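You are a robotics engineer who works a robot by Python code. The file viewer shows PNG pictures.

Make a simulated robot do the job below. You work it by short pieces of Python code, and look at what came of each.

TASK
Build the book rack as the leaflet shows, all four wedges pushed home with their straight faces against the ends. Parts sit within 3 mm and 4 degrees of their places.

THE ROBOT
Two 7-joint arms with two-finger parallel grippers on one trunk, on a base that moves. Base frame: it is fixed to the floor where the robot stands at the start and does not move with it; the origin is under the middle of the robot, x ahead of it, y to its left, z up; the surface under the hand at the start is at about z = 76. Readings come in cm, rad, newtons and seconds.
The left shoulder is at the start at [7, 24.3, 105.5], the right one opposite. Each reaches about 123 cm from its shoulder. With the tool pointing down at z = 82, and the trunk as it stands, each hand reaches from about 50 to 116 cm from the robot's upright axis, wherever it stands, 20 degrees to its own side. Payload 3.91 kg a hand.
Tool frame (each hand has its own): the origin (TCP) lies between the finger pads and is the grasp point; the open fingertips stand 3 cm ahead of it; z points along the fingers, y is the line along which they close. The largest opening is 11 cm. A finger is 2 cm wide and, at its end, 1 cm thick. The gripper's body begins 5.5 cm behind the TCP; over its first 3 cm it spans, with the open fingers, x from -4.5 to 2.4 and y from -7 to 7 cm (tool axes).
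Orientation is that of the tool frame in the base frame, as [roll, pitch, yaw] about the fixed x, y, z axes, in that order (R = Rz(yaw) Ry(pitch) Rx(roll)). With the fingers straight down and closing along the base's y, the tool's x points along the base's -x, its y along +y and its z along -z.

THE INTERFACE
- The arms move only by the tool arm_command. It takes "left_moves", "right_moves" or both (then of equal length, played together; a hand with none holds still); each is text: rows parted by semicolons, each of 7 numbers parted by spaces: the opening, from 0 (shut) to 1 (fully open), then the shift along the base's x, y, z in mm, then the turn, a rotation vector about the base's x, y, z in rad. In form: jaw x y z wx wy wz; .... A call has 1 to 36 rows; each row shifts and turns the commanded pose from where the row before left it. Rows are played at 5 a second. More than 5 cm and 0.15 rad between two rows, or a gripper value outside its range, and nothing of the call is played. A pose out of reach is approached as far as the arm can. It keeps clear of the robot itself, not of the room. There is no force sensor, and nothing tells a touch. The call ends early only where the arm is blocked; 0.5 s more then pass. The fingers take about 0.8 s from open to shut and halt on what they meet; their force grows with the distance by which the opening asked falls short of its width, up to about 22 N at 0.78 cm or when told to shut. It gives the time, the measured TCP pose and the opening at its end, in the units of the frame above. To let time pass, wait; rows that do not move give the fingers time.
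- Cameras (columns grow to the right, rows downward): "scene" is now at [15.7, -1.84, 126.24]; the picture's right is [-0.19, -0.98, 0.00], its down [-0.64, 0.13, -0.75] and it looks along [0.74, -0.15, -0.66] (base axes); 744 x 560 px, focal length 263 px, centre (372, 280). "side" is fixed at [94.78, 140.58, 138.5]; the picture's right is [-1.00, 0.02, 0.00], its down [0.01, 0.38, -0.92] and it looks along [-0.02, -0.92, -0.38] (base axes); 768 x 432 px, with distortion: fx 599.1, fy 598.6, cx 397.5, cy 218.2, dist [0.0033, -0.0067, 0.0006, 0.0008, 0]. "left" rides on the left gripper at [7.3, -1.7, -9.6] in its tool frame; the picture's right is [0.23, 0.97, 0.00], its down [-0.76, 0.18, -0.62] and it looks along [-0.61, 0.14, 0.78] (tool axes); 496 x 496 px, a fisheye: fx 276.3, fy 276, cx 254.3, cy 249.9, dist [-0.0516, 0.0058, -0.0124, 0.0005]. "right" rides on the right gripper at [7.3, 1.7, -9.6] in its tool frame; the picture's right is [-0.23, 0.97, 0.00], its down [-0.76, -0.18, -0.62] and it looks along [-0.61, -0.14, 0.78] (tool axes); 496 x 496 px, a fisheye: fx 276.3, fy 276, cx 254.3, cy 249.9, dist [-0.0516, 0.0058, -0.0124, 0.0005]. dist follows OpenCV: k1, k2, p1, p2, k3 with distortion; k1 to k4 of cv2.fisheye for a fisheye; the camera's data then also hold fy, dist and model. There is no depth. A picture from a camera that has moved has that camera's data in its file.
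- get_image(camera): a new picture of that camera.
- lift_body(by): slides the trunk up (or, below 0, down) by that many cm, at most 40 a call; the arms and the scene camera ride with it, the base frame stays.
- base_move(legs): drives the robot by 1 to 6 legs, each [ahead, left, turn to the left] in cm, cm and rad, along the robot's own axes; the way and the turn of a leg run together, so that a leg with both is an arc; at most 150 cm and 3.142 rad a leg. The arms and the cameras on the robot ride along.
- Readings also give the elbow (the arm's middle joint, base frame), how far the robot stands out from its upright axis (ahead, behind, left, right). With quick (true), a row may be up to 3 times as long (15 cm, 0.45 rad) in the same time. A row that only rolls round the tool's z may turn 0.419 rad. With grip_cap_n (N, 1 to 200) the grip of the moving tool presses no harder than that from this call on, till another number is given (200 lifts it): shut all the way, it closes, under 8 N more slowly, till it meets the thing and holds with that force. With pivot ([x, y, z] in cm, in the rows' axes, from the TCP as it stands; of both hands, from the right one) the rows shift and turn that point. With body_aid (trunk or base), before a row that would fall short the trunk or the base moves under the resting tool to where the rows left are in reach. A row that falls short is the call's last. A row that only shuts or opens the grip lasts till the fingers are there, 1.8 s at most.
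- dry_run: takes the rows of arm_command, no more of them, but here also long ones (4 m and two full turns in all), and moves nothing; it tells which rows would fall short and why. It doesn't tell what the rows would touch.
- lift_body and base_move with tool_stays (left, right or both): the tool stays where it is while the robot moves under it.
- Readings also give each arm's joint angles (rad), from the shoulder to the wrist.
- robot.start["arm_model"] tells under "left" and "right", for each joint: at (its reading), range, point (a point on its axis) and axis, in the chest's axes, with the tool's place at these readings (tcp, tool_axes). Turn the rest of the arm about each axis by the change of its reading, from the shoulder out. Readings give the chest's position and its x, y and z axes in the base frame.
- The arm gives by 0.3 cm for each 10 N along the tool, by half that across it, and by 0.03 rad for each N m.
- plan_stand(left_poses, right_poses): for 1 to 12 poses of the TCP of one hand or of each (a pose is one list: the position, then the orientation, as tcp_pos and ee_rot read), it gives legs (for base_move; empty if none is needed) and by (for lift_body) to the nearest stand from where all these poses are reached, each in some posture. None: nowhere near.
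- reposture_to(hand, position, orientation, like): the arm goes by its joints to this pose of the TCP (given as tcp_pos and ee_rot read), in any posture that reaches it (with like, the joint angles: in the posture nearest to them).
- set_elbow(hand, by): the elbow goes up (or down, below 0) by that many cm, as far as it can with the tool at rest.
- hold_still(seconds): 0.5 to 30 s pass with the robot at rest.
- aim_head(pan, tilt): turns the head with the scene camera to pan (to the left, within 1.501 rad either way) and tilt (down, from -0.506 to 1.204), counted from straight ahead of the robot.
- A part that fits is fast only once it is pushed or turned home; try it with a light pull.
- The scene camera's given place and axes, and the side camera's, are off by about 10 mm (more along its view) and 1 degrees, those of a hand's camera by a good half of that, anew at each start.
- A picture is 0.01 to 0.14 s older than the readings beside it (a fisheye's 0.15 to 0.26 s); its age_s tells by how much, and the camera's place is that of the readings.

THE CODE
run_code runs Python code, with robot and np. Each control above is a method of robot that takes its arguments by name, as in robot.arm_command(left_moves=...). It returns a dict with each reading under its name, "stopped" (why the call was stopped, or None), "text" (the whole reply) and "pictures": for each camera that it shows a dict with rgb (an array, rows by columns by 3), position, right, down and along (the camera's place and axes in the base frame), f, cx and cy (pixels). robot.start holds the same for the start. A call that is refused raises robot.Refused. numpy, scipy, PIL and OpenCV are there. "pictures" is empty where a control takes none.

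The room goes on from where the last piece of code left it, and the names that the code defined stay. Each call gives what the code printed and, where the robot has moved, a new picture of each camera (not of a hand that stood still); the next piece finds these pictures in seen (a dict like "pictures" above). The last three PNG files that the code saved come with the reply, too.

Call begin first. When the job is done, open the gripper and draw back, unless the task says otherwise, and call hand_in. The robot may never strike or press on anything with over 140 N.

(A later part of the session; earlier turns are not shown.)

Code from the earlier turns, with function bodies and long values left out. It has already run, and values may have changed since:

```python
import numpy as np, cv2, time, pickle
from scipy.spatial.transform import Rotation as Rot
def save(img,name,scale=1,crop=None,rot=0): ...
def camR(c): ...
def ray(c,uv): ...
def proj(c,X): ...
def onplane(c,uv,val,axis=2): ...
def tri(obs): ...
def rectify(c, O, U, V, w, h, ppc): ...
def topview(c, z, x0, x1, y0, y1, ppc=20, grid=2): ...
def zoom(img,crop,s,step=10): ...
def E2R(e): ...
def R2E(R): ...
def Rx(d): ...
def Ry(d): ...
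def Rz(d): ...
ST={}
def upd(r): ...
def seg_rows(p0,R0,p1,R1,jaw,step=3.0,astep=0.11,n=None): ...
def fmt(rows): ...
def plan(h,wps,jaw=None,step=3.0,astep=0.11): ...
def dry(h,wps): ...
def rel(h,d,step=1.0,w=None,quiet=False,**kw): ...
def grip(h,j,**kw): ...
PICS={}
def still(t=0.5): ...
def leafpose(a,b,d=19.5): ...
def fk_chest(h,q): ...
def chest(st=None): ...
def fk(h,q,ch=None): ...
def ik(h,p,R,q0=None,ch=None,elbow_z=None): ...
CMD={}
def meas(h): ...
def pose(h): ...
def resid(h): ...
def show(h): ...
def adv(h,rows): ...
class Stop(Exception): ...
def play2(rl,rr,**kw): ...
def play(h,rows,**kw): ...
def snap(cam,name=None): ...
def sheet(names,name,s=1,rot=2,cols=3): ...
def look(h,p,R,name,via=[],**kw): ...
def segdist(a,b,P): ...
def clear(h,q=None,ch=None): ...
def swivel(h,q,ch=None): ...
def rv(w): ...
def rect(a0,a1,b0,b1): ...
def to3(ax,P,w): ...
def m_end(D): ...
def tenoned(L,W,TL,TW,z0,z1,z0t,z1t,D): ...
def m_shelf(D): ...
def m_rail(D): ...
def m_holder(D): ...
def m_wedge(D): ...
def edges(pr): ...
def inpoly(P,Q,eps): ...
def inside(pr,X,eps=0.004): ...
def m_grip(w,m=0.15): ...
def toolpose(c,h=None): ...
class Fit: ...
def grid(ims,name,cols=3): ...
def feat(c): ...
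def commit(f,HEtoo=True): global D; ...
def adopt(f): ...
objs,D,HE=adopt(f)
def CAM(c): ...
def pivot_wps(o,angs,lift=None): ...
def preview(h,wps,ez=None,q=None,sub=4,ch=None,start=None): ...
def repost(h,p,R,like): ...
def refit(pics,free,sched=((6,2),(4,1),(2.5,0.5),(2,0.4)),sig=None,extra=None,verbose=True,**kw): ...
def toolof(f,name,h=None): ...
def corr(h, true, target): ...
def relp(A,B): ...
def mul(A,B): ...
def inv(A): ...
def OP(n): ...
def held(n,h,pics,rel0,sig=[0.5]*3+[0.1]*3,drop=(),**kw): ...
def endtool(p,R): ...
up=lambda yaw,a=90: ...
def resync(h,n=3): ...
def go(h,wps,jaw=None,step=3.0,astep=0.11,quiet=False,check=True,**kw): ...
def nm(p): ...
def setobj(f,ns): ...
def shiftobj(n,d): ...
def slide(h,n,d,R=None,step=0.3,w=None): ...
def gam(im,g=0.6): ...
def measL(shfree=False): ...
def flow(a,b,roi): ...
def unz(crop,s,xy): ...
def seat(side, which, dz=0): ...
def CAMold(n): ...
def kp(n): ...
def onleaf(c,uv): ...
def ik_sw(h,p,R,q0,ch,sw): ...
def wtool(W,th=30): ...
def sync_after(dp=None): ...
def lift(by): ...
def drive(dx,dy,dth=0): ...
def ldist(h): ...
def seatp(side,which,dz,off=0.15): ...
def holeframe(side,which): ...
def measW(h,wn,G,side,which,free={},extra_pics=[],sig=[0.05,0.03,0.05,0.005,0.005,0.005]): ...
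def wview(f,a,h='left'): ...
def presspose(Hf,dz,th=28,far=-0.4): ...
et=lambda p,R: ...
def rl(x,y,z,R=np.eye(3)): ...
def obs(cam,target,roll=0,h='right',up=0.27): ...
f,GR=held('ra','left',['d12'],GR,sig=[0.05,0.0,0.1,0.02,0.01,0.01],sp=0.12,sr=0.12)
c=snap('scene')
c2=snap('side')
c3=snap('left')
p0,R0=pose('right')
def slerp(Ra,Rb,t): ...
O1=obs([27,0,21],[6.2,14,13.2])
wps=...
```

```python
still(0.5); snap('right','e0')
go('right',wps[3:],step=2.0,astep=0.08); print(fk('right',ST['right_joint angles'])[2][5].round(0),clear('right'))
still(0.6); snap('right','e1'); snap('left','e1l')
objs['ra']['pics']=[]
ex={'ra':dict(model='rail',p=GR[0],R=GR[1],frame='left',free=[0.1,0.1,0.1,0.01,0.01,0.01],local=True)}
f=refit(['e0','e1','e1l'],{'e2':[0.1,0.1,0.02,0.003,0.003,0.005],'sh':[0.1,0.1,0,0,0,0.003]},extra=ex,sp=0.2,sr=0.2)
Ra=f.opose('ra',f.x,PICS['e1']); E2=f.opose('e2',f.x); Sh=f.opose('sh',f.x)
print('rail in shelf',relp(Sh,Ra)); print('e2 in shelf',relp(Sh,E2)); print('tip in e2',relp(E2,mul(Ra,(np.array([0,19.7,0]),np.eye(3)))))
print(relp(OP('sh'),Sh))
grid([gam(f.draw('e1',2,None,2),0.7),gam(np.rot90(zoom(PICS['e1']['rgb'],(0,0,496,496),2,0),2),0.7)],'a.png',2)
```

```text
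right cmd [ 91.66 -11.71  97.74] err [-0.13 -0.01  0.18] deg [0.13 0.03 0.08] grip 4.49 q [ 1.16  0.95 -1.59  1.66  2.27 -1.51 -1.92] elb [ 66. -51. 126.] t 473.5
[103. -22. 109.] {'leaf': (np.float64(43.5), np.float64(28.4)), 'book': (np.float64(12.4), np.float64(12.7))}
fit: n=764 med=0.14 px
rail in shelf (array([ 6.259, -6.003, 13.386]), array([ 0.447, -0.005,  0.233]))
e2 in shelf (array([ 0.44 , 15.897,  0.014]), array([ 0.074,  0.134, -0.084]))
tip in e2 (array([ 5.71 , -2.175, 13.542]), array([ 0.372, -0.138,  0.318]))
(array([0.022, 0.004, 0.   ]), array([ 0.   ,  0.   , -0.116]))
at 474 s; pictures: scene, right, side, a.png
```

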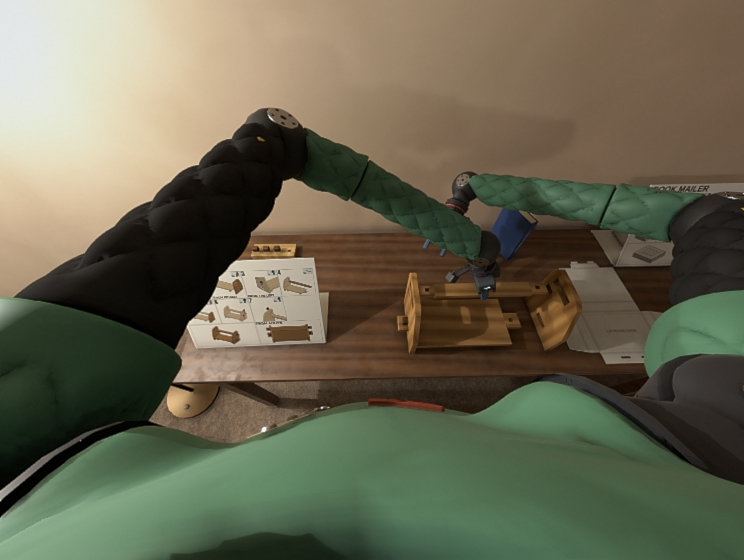

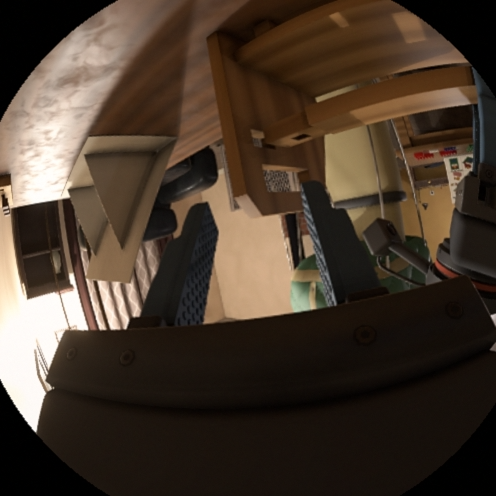

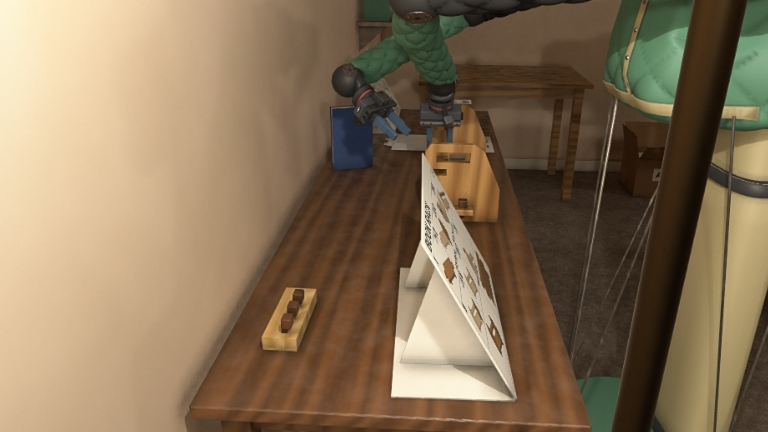

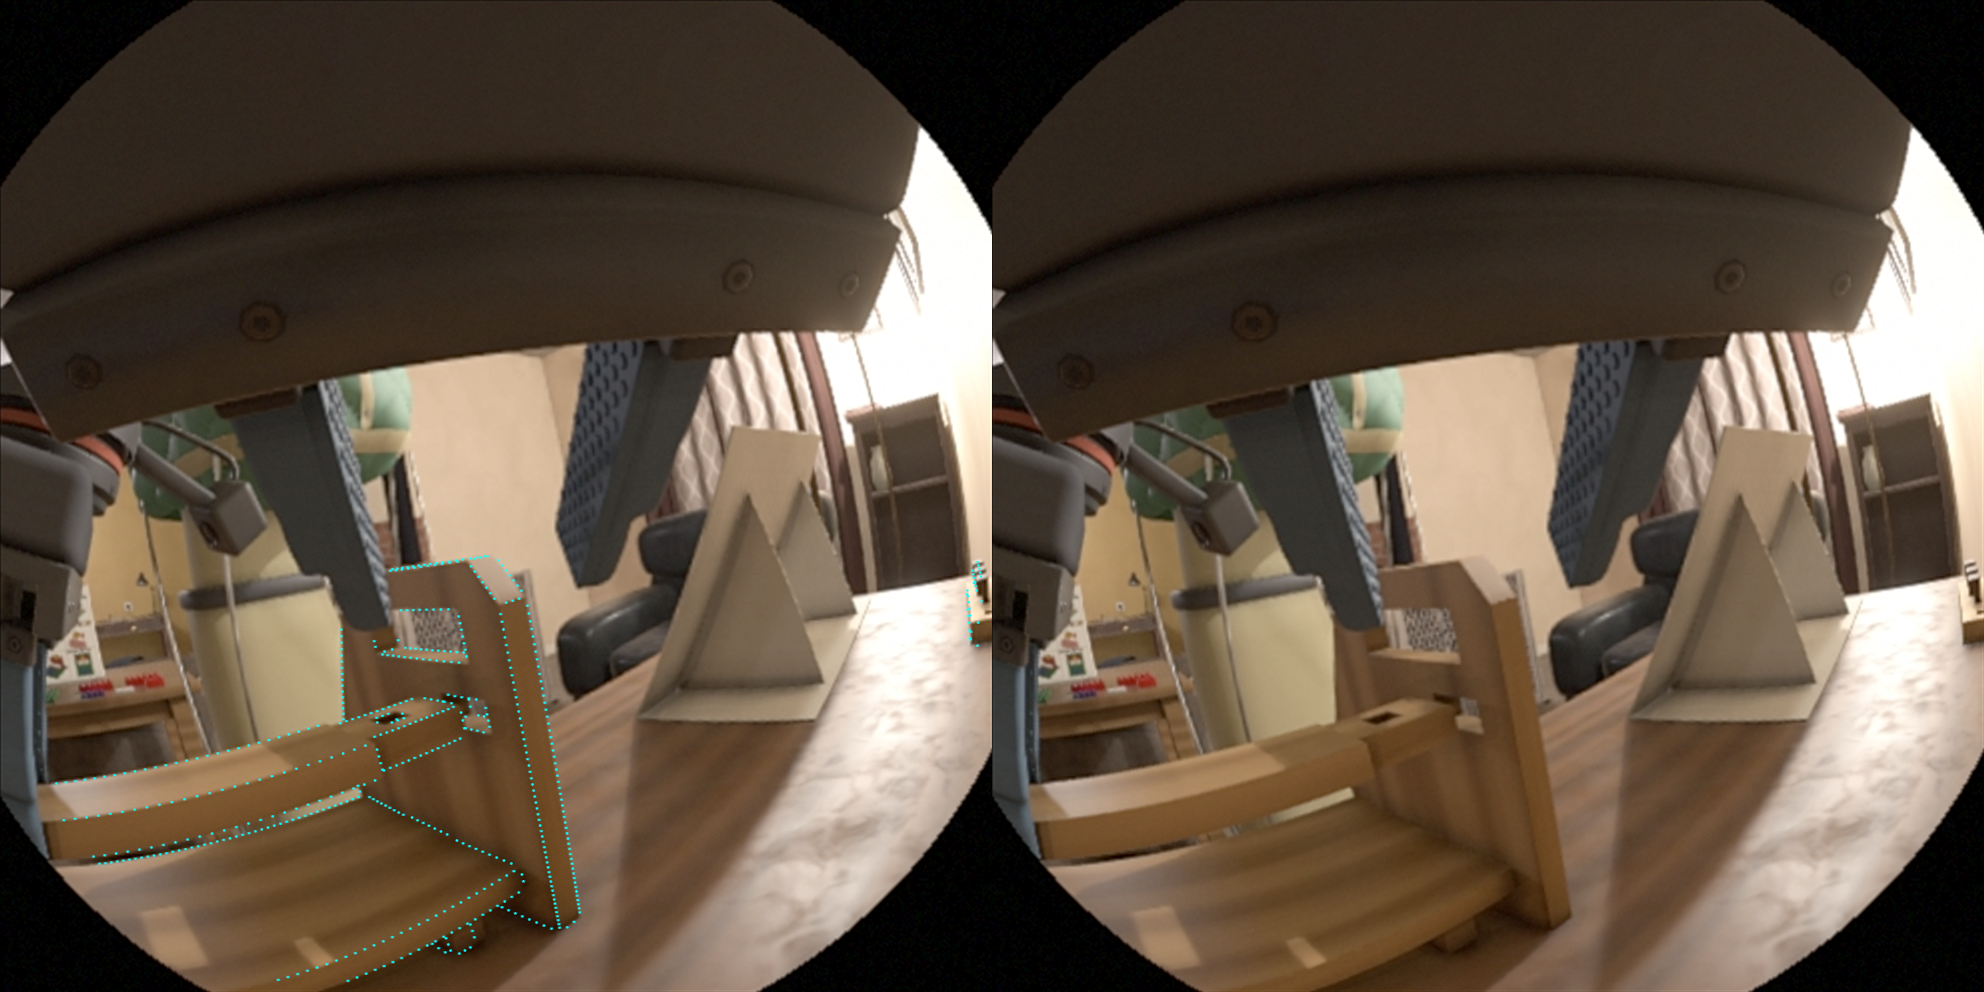

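```python
setobj(f,['e2','sh']); S=OP('sh')
GR=adopt(f)[0]['ra']['p'],adopt(f)[0]['ra']['R']; print(GR)
TIP=(np.array([0,19.7,0]),np.eye(3))
def measR(pics=None,free={'e2':[0.05,0.05,0.01,0.002,0.002,0.003]},drawn=True,R0=None):
    if pics is None:
        still(0.6); a=nm('Q'); snap('right',a); pics=[a]
    R0=mul(toolpose(PICS[pics[-1]],'left'),GR) if R0 is None else R0
    ex={'ra':dict(model='rail',p=R0[0],R=R0[1],free=[0.08,0.1,0.1,0.004,0.004,0.003],local=True)}
    f=refit(pics,free,extra=ex,sp=0.2,sr=0.2,verbose=False,sched=((4,1.2),(2.5,0.6),(2,0.4),(2,0.4)))
    Ra=f.opose('ra',f.x); E2=f.opose('e2',f.x); t=relp(E2,mul(Ra,TIP))
    print('tip in e2',t[0],'(aim 5.7,-0.8,13.2) rot',t[1].round(2),'| rail in shelf',*[v.round(2) for v in relp(OP('sh'),Ra)],'| e2 in sh',*[v.round(2) for v in relp(OP('sh'),E2)])
    return f,pics[-1],Ra,E2
def rview(f,a,cr=(215,95,345,200),sc=6):
    grid([gam(f.draw(a,sc,cr,2),0.7),gam(np.rot90(zoom(PICS[a]['rgb'],cr,sc,0),2),0.7)],'a.png',2)
tgt=mul(mul(E2,(np.array([5.7,-1.15,13.2]),np.eye(3))),inv(TIP))
true=mul(Ra,inv(GR)); c=corr('left',true,mul(tgt,inv(GR))); print(c[0]-CMD['left'][0])
go('left',[c],step=0.4,astep=0.01)
f,a,Ra,E2=measR(); rview(f,a)
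```

```text
(array([0.131, 0.03 , 2.585]), array([[ 0.001,  0.94 , -0.341],
       [ 1.   , -0.001, -0.002],
       [-0.002, -0.341, -0.94 ]]))
[-0.022  1.046 -0.217]
left cmd [ 78.4  -22.4   91.52] err [ 0.11 -0.01  0.25] deg [-0.18 -0.18 -0.04] grip 4.36 q [ 1.49 -0.16 -2.08  1.65  1.33 -0.74  0.27] elb [ 87.  28. 134.] t 475.0
tip in e2 [ 5.772 -1.087 13.23 ] (aim 5.7,-0.8,13.2) rot [-0.16 -0.05 -0.16] | rail in shelf [ 6.15 -4.92 13.27] [-0.12  0.1  -0.24] | e2 in sh [ 0.43 15.88  0.01] [ 0.05  0.15 -0.08]
at 476 s; pictures: scene, left, side, a.png
```

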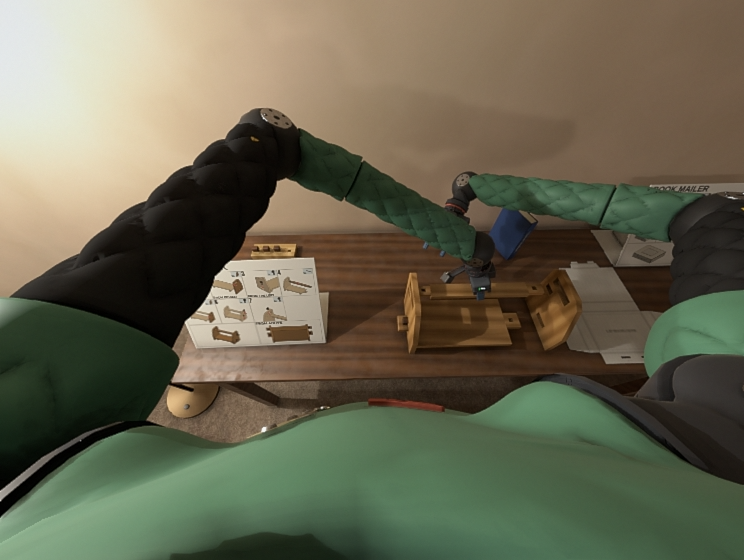

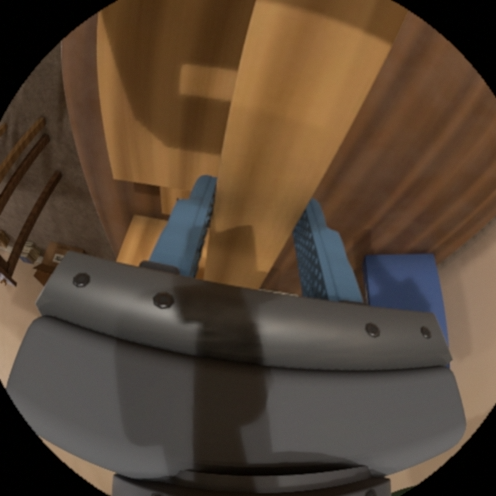

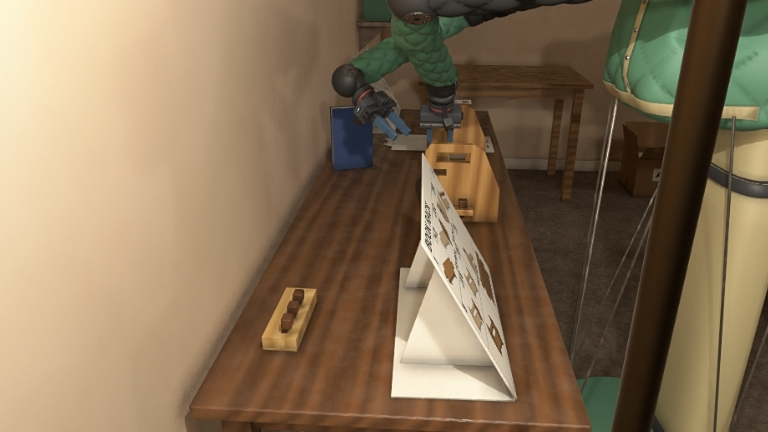

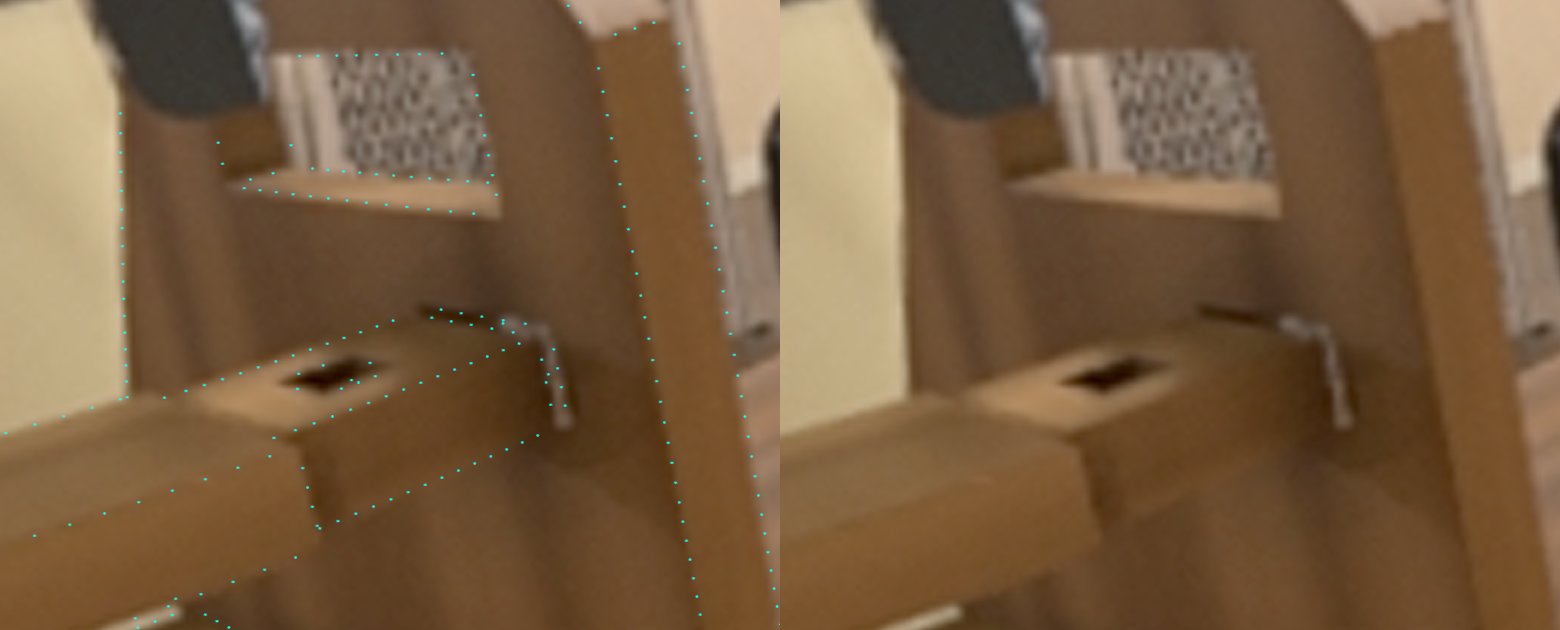

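```python
O2=obs([26,5,29],[6.2,14.5,13.2]); print(relp(OP('sh'),O2)[0])
preview('right',[O2]); a1=a
go('right',[O2],step=1.5,astep=0.06); still(0.6); a2=nm('Q'); snap('right',a2)
f,a,Ra,E2=measR([a1,a2]); rview(f,a2)
f,a,Ra,E2=measR([a2])
```

```text
[16.735 11.094 26.136]
[ 90.3  -8.1 102.1] err 0.00 [ 1.18  0.93 -1.49  1.82  1.95 -1.52 -1.78] elb [ 68. -51. 126.] wr [101. -14. 117.] leaf 37.4 25.1 book 20.4 22.1
right cmd [ 90.3   -8.08 102.12] err [-0.14 -0.03  0.21] deg [ 0.03  0.11 -0.18] grip 4.49 q [ 1.28  0.95 -1.62  1.85  1.99 -1.46 -1.79] elb [ 67. -50. 130.] t 477.4
tip in e2 [ 5.833 -1.099 13.234] (aim 5.7,-0.8,13.2) rot [-0.12 -0.08 -0.16] | rail in shelf [ 6.21 -4.93 13.26] [-0.08  0.04 -0.23] | e2 in sh [ 0.42 15.89  0.01] [ 0.03  0.13 -0.06]
tip in e2 [ 5.811 -1.084 13.21 ] (aim 5.7,-0.8,13.2) rot [-0.14 -0.04 -0.14] | rail in shelf [ 6.19 -4.91 13.24] [-0.08  0.08 -0.21] | e2 in sh [ 0.43 15.89  0.01] [ 0.06  0.12 -0.07]
at 478 s; pictures: scene, right, side, a.png
```

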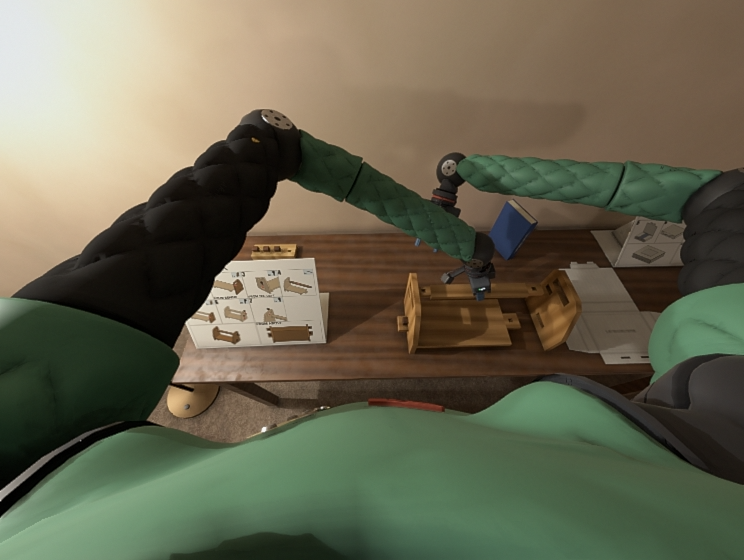

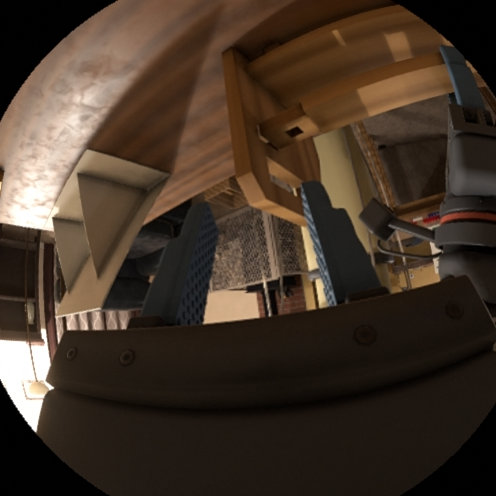

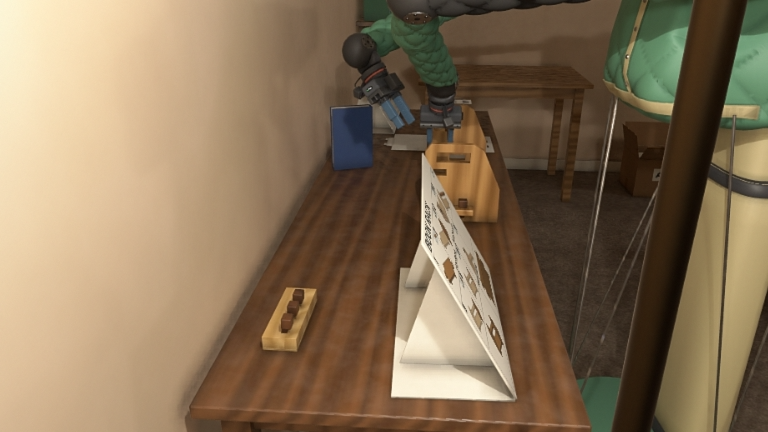

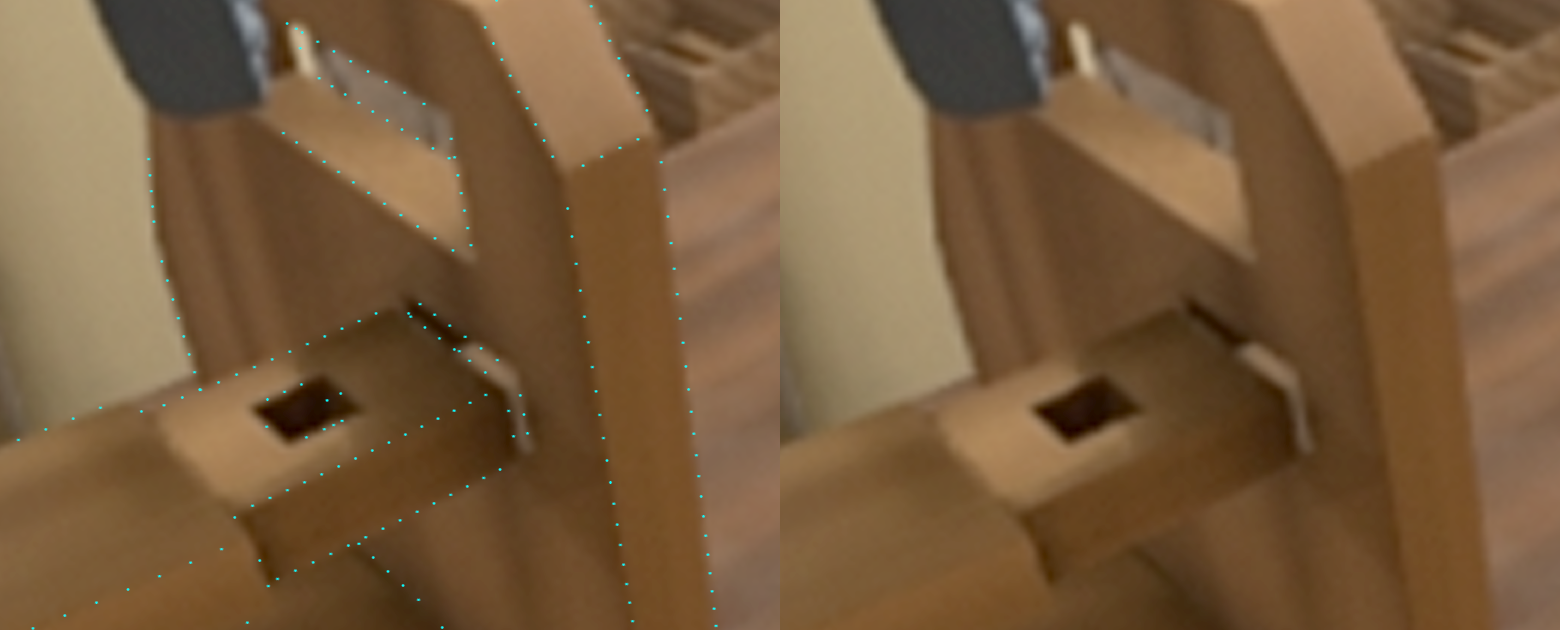

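```python
rel('left',S[1]@[-0.06,0.08,0.0],step=0.3,w=Rz(0.17))
f,a,Ra,E2=measR(); rview(f,a)
```

```text
left cmd [ 78.35 -22.31  91.52] err [0.15 0.06 0.11] deg [ 0.06 -0.09 -0.02] grip 4.36 q [ 1.49 -0.16 -2.08  1.64  1.33 -0.75  0.27] elb [ 87.  28. 134.] t 478.8
tip in e2 [ 5.648 -0.963 13.181] (aim 5.7,-0.8,13.2) rot [-0.   -0.01  0.14] | rail in shelf [ 6.12 -4.79 13.16] [0.05 0.11 0.07] | e2 in sh [ 0.43 15.89  0.01] [ 0.06  0.12 -0.07]
at 479 s; pictures: scene, side, a.png
```

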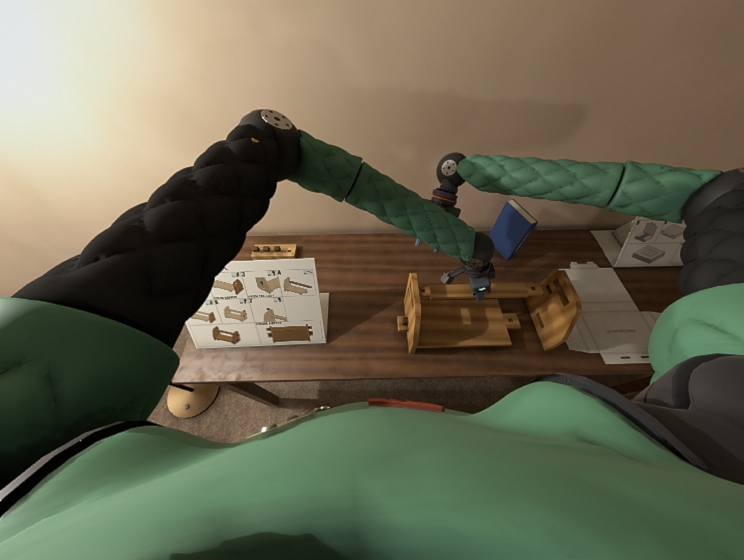

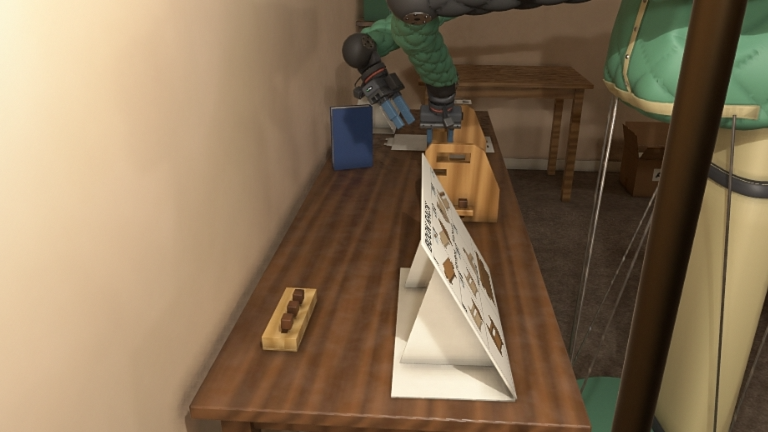

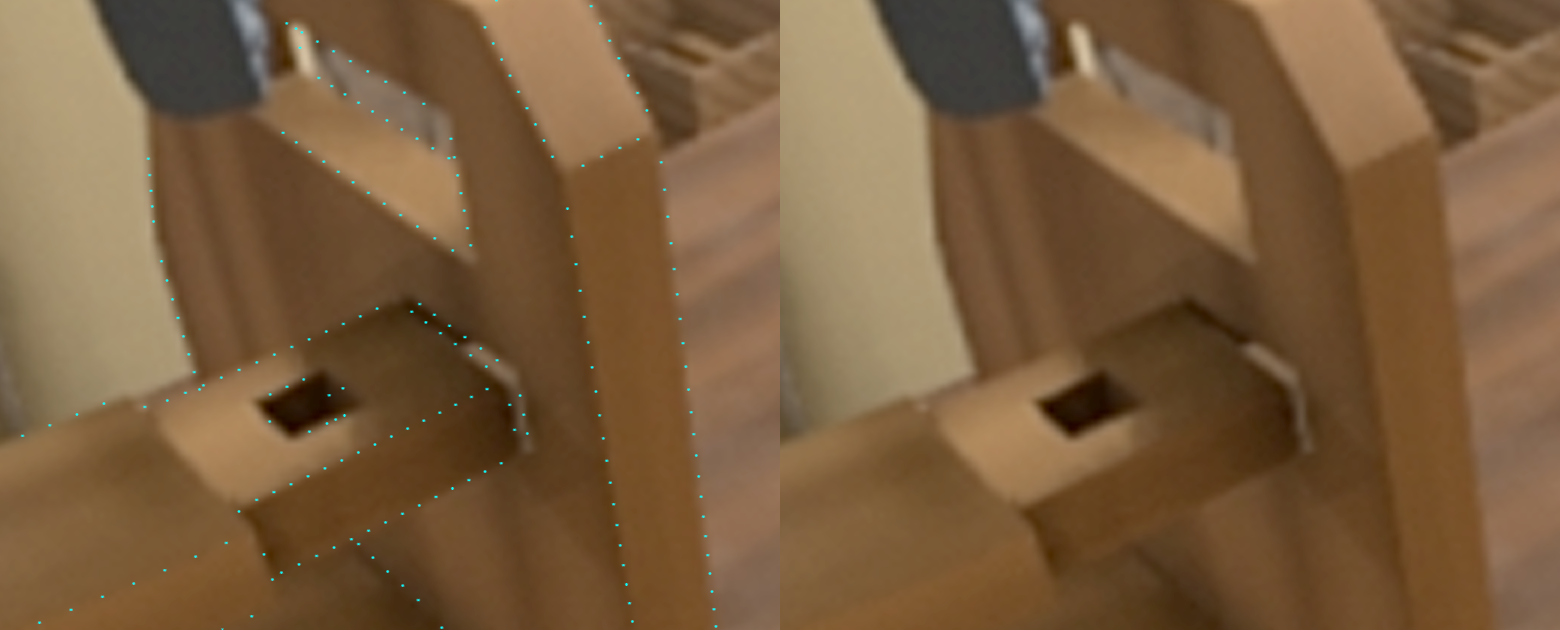

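```python
rel('left',S[1]@[0.05,0.08,0.015],step=0.3)
f,a,Ra,E2=measR()
t=relp(E2,mul(Ra,TIP))[0]
if abs(t[0]-5.7)<0.04 and abs(t[2]-13.2)<0.04:
    rel('left',S[1]@[0,0.35,0],step=0.12)
    f,a,Ra,E2=measR(free={'e2':[0.1,0.2,0.02,0.01,0.004,0.006]})
rview(f,a)
```

```text
left cmd [ 78.4  -22.24  91.53] err [ 0.26 -0.07  0.05] deg [ 0.06 -0.09  0.04] grip 4.36 q [ 1.49 -0.16 -2.08  1.65  1.33 -0.75  0.27] elb [ 87.  28. 134.] t 480.0
tip in e2 [ 5.695 -0.901 13.189] (aim 5.7,-0.8,13.2) rot [-0.02  0.02  0.14] | rail in shelf [ 6.17 -4.74 13.17] [0.05 0.14 0.07] | e2 in sh [ 0.42 15.88  0.01] [ 0.07  0.12 -0.08]
left cmd [ 78.43 -21.89  91.53] err [ 0.04 -0.07  0.11] deg [ 0.   -0.03 -0.04] grip 4.36 q [ 1.49 -0.15 -2.08  1.66  1.32 -0.75  0.28] elb [ 87.  28. 134.] t 481.6
tip in e2 [ 5.609 -0.484 13.195] (aim 5.7,-0.8,13.2) rot [-0.01  0.08  0.06] | rail in shelf [ 6.05 -4.4  13.2 ] [0.01 0.17 0.04] | e2 in sh [ 0.41 15.79  0.01] [ 0.02  0.09 -0.02]
at 482 s; pictures: scene, left, side, a.png
```

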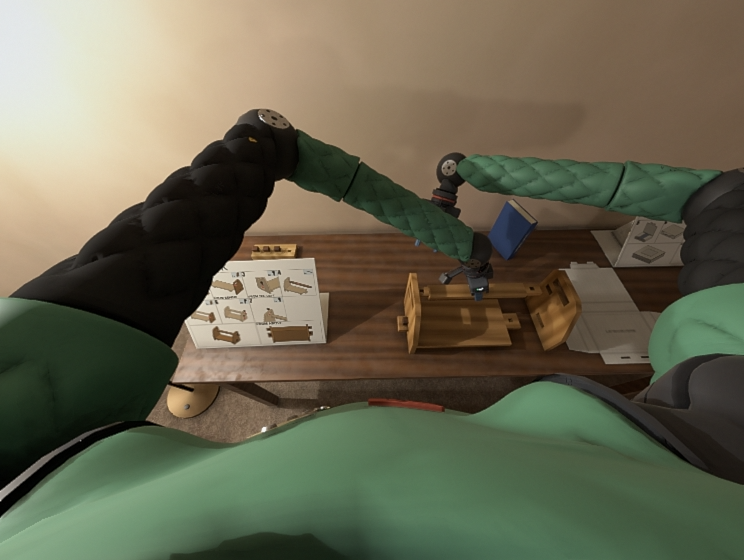

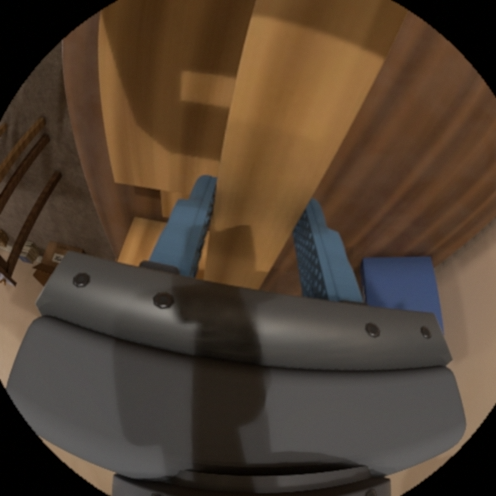

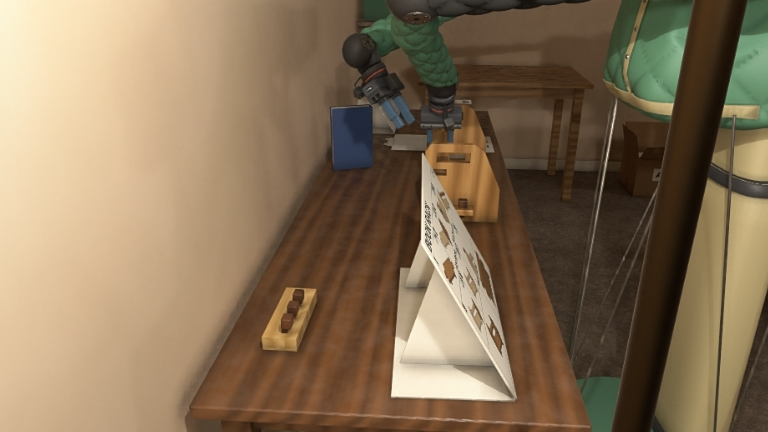

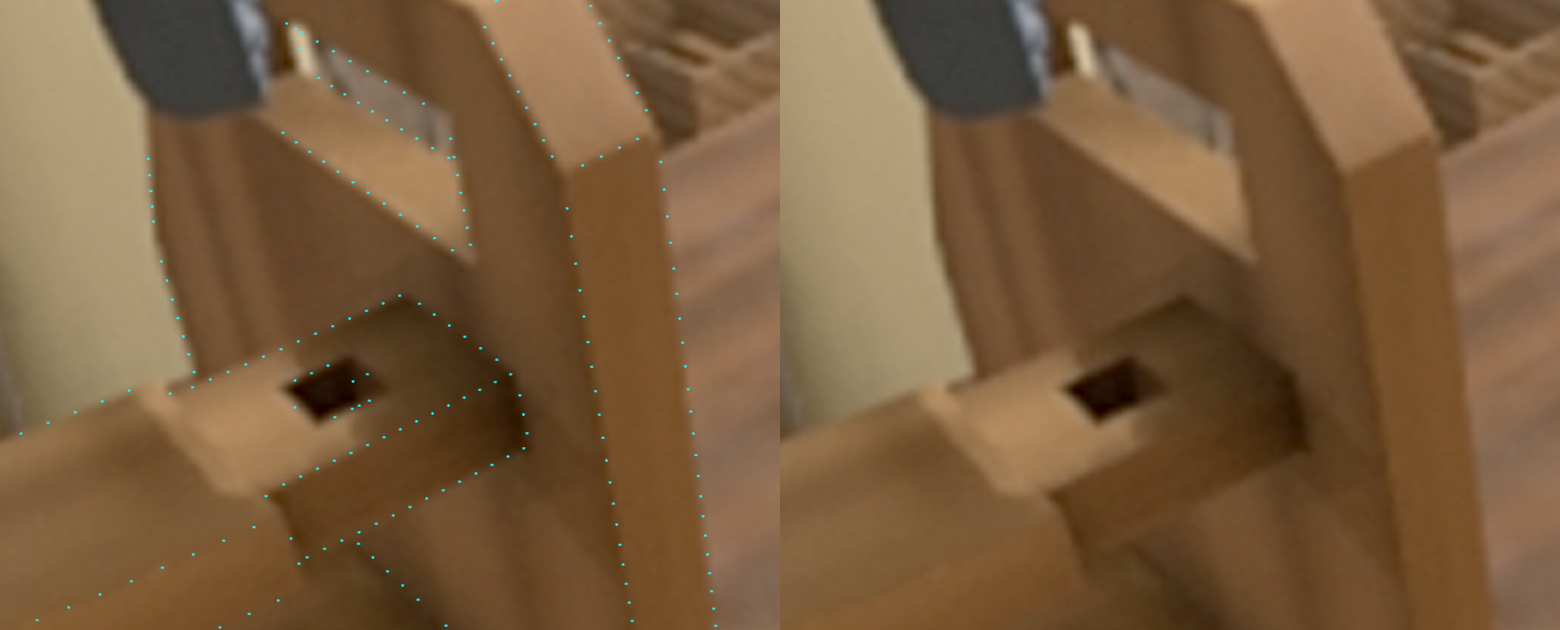

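```python
a0=a
FR={'e2':[0.05,0.1,0.02,0.006,0.003,0.004]}
for d in ([0.04,0.9,0],[0.02,1.4,0],[0,1.5,0]):
    rel('left',S[1]@d,step=0.25,quiet=True)
    f,a,Ra,E2=measR(free=FR)
    fl=flow(a0,a,(228,60,250,200)); print('flow',fl)
    if abs(relp(S,E2)[0][1]-15.85)>0.2 or abs(relp(S,E2)[1][0])>0.5: break
rview(f,a); show('left')
```

```text
tip in e2 [ 5.663  0.246 13.182] (aim 5.7,-0.8,13.2) rot [-0.02  0.04  0.13] | rail in shelf [ 6.14 -3.59 13.18] [0.02 0.16 0.06] | e2 in sh [ 0.43 15.88  0.01] [ 0.04  0.11 -0.08]
flow (array([-0.06,  0.  ]), 0.998)
tip in e2 [ 5.697  1.721 13.115] (aim 5.7,-0.8,13.2) rot [0.02 0.11 0.14] | rail in shelf [ 6.18 -2.07 13.11] [0.01 0.23 0.07] | e2 in sh [ 0.44 15.91  0.01] [-0.01  0.11 -0.07]
flow (array([ 0.  , -0.01]), 0.999)
tip in e2 [ 5.747  3.217 13.239] (aim 5.7,-0.8,13.2) rot [ 0.06 -0.01  0.03] | rail in shelf [ 6.22 -0.6  13.21] [0.09 0.11 0.02] | e2 in sh [ 0.44 15.89  0.01] [ 0.03  0.12 -0.01]
flow (array([-0.05,  0.18]), 0.965)
left cmd [ 78.81 -18.11  91.53] err [0.16 0.01 0.1 ] deg [ 0.06 -0.09 -0.07] grip 4.36 q [ 1.51 -0.09 -2.09  1.72  1.3  -0.74  0.29] elb [ 88.  32. 135.] t 488.7
at 489 s; pictures: scene, left, side, a.png
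```

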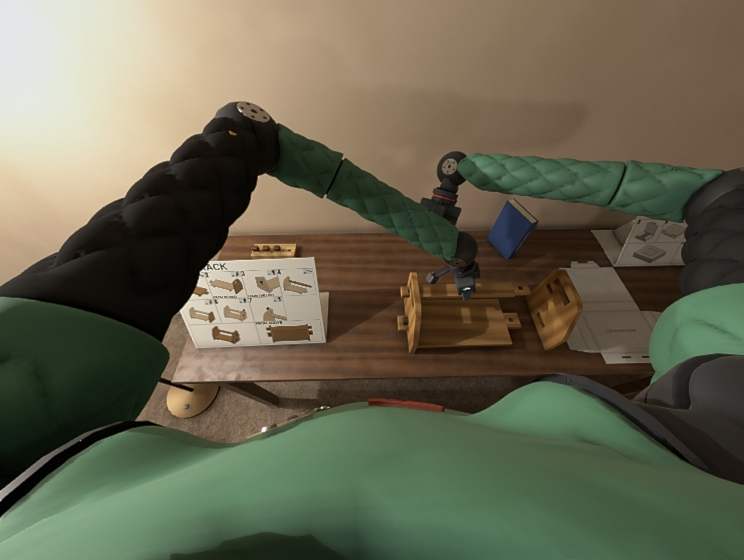

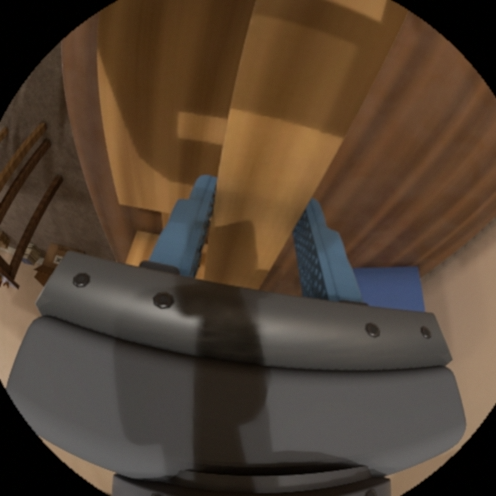

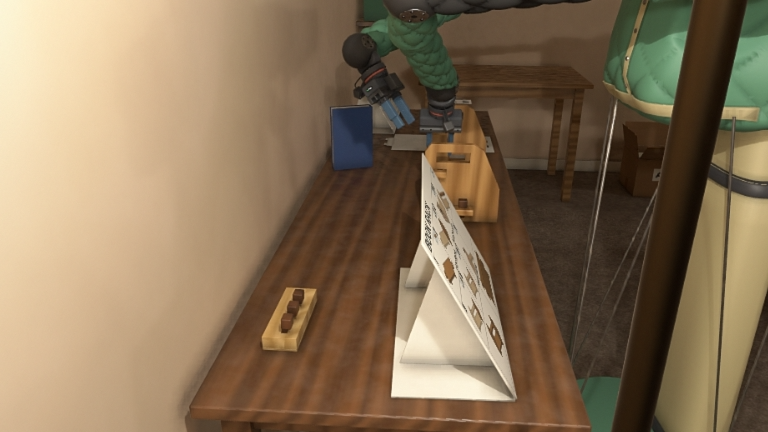

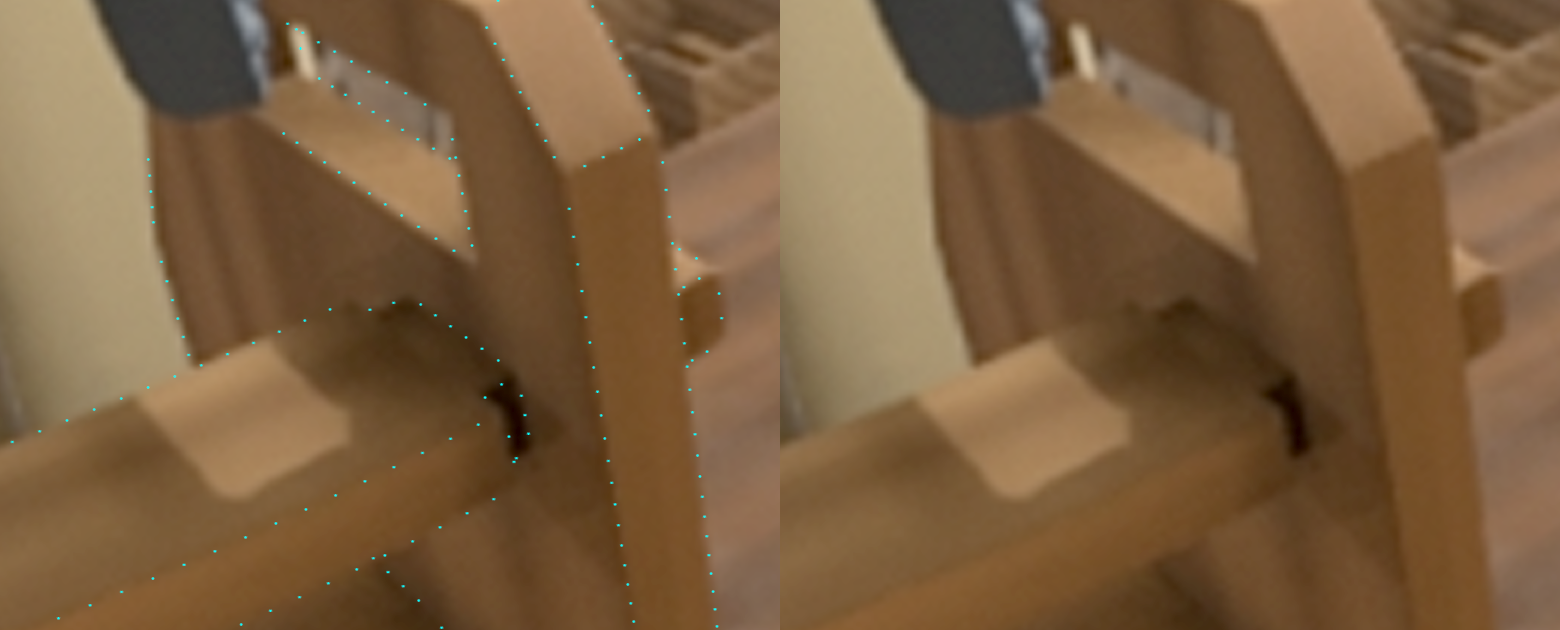

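```python
a0=a
for d in ([-0.03,0.5,0],[0,0.17,0]):
    rel('left',S[1]@d,step=0.15,quiet=True)
    f,a,Ra,E2=measR(free=FR)
    print('flow low',flow(a0,a,(222,50,250,110)),'high',flow(a0,a,(232,160,262,212)))
rview(f,a); show('left')
```

```text
tip in e2 [ 5.745  3.691 13.277] (aim 5.7,-0.8,13.2) rot [-0.   -0.01 -0.13] | rail in shelf [ 6.17 -0.11 13.28] [ 0.01  0.1  -0.1 ] | e2 in sh [ 0.44 15.9   0.01] [0.01 0.1  0.03]
flow low (array([0.07, 0.18]), 0.999) high (array([0.07, 0.1 ]), 0.996)
tip in e2 [ 5.696  3.863 13.224] (aim 5.7,-0.8,13.2) rot [-0.01  0.02  0.01] | rail in shelf [ 6.16  0.01 13.21] [ 0.05  0.13 -0.01] | e2 in sh [ 0.44 15.87  0.01] [ 0.06  0.11 -0.03]
flow low (array([0.08, 0.16]), 0.999) high (array([0.14, 0.1 ]), 0.995)
left cmd [ 78.83 -17.44  91.53] err [ 0.05 -0.1   0.18] deg [ 0.06 -0.09 -0.07] grip 4.36 q [ 1.51 -0.08 -2.09  1.73  1.29 -0.74  0.3 ] elb [ 88.  32. 135.] t 492.1
at 492 s; pictures: scene, left, side, a.png
```

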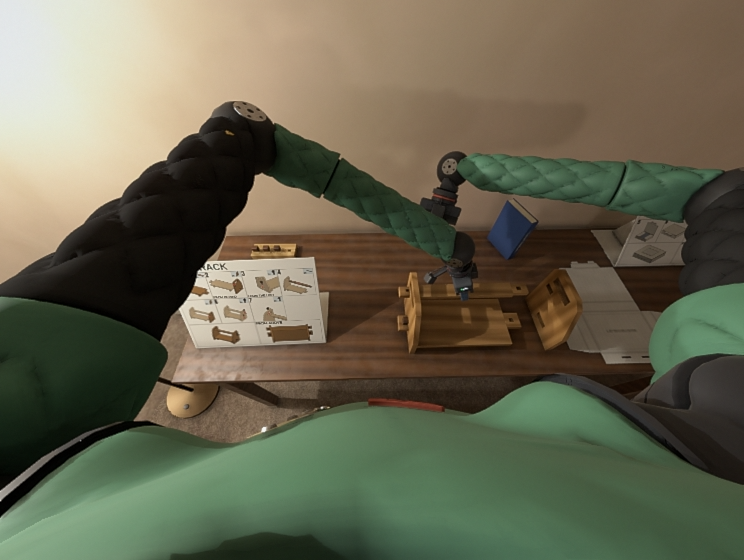

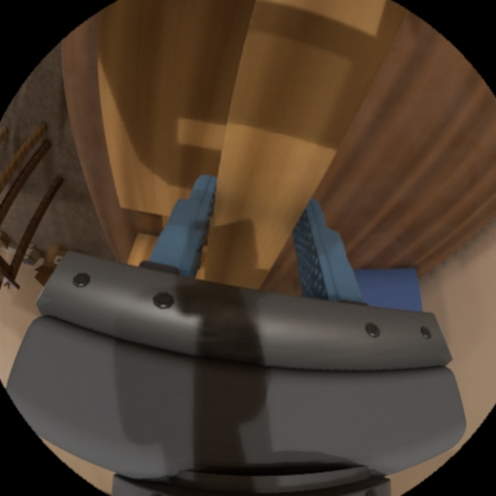

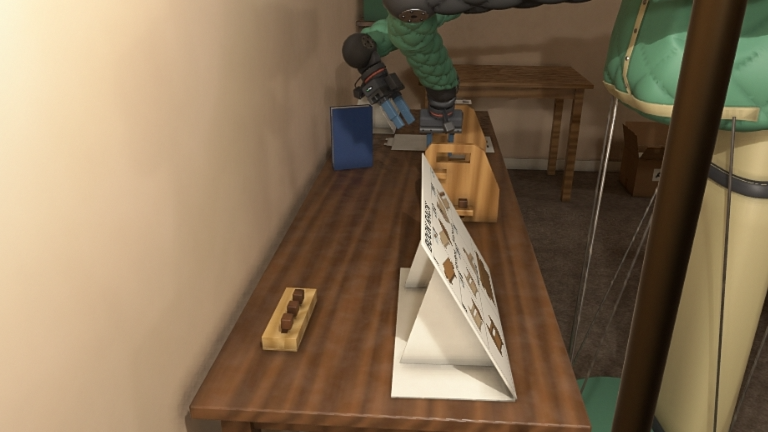

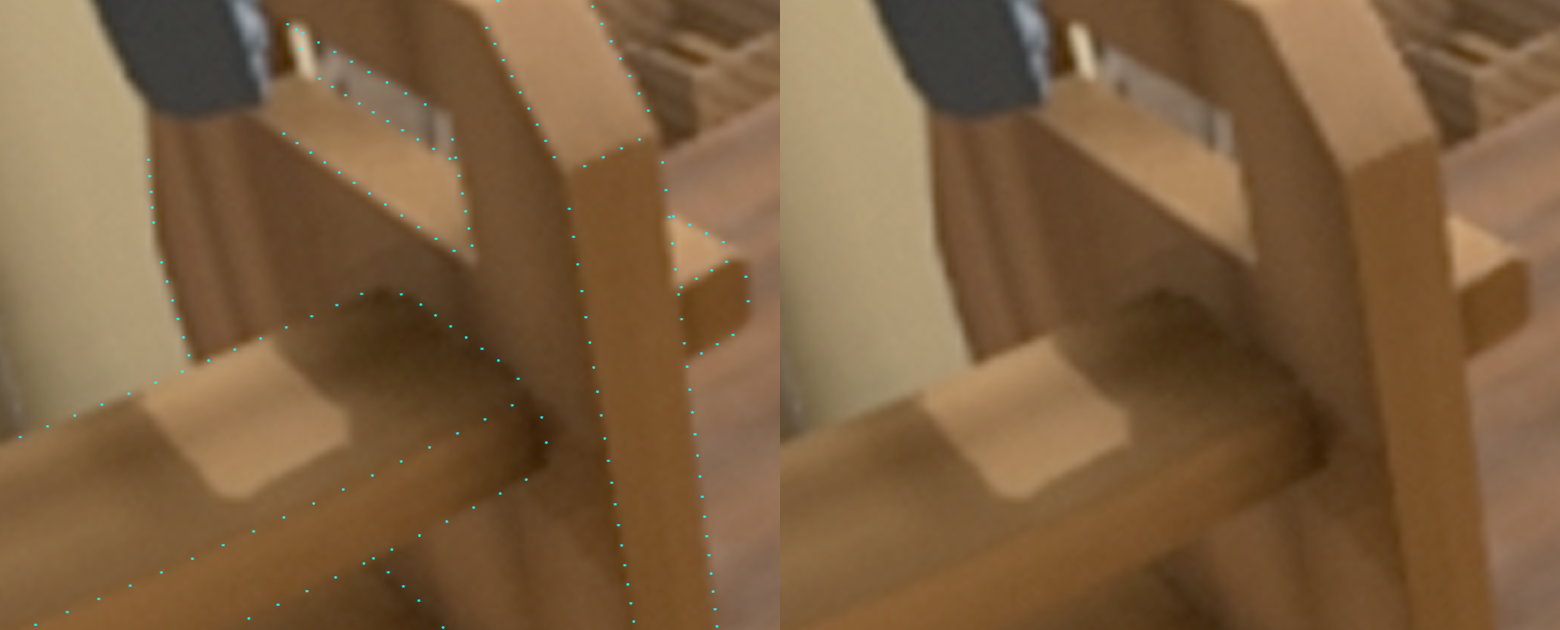

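```python
a0=a
rel('left',S[1]@[0.01,0.1,0],step=0.15,quiet=True)
f,a,Ra,E2=measR(free=FR)
print('flow low',flow(a0,a,(222,50,250,110)),'high',flow(a0,a,(232,160,262,212)))
setobj(f,['e2']); objs['ra']['p'],objs['ra']['R']=Ra; objs['ra']['pics']=None
rview(f,a)
# plan: back round to the right end, looking at the right tenons on the way
O3=obs([24,-30,27],[5,-18,9]); print(relp(S,O3)[0],O3[0])
p0,R0=pose('right')
Wb=(np.array([94,-22,109.]),slerp(E2R([3.142,0,0]),O1[1],0.8))
preview('right',[(p0+[3,-2,4],R0),Wb,(np.array([88,-38,113.]),slerp(E2R([3.142,0,-0.08]),O1[1],0.35)),O3],start=(p0,R0))
```

```text
tip in e2 [ 5.635  3.9   13.155] (aim 5.7,-0.8,13.2) rot [ 0.33 -0.02 -0.  ] | rail in shelf [ 6.1   0.1  13.09] [0.16 0.1  0.  ] | e2 in sh [ 0.43 15.86  0.01] [-0.17  0.12  0.  ]
flow low (array([-0.2 ,  0.29]), 0.998) high (array([-1.13,  0.45]), 0.995)
[ 15.64  -22.962  23.572] [ 86.379 -41.927  99.555]
[ 93.3 -10.1 106.1] err 0.00 [ 1.29  0.94 -1.55  1.77  2.02 -1.56 -1.82] elb [ 68. -51. 130.] wr [104. -16. 121.] leaf 41.6 27.3 book 23.0 22.2
[ 94. -22. 109.] err 0.00 [ 1.22  1.06 -1.42  1.67  2.13 -1.73 -2.01] elb [ 63. -55. 130.] wr [105. -30. 122.] leaf 54.5 39.1 book 20.5 13.5
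[ 88. -38. 113.] err 0.00 [ 0.8   1.32 -0.84  1.88  1.69 -1.8  -2.35] elb [ 48. -61. 130.] wr [ 94. -41. 131.] leaf 65.4 55.7 book 27.8 8.9
[ 86.4 -41.9  99.6] err 0.00 [ 0.9   1.31 -1.23  1.65  1.89 -1.66 -2.22] elb [ 49. -61. 130.] wr [ 95. -49. 115.] leaf 68.4 58.8 book 12.0 2.3
at 493 s; pictures: scene, side, a.png
```

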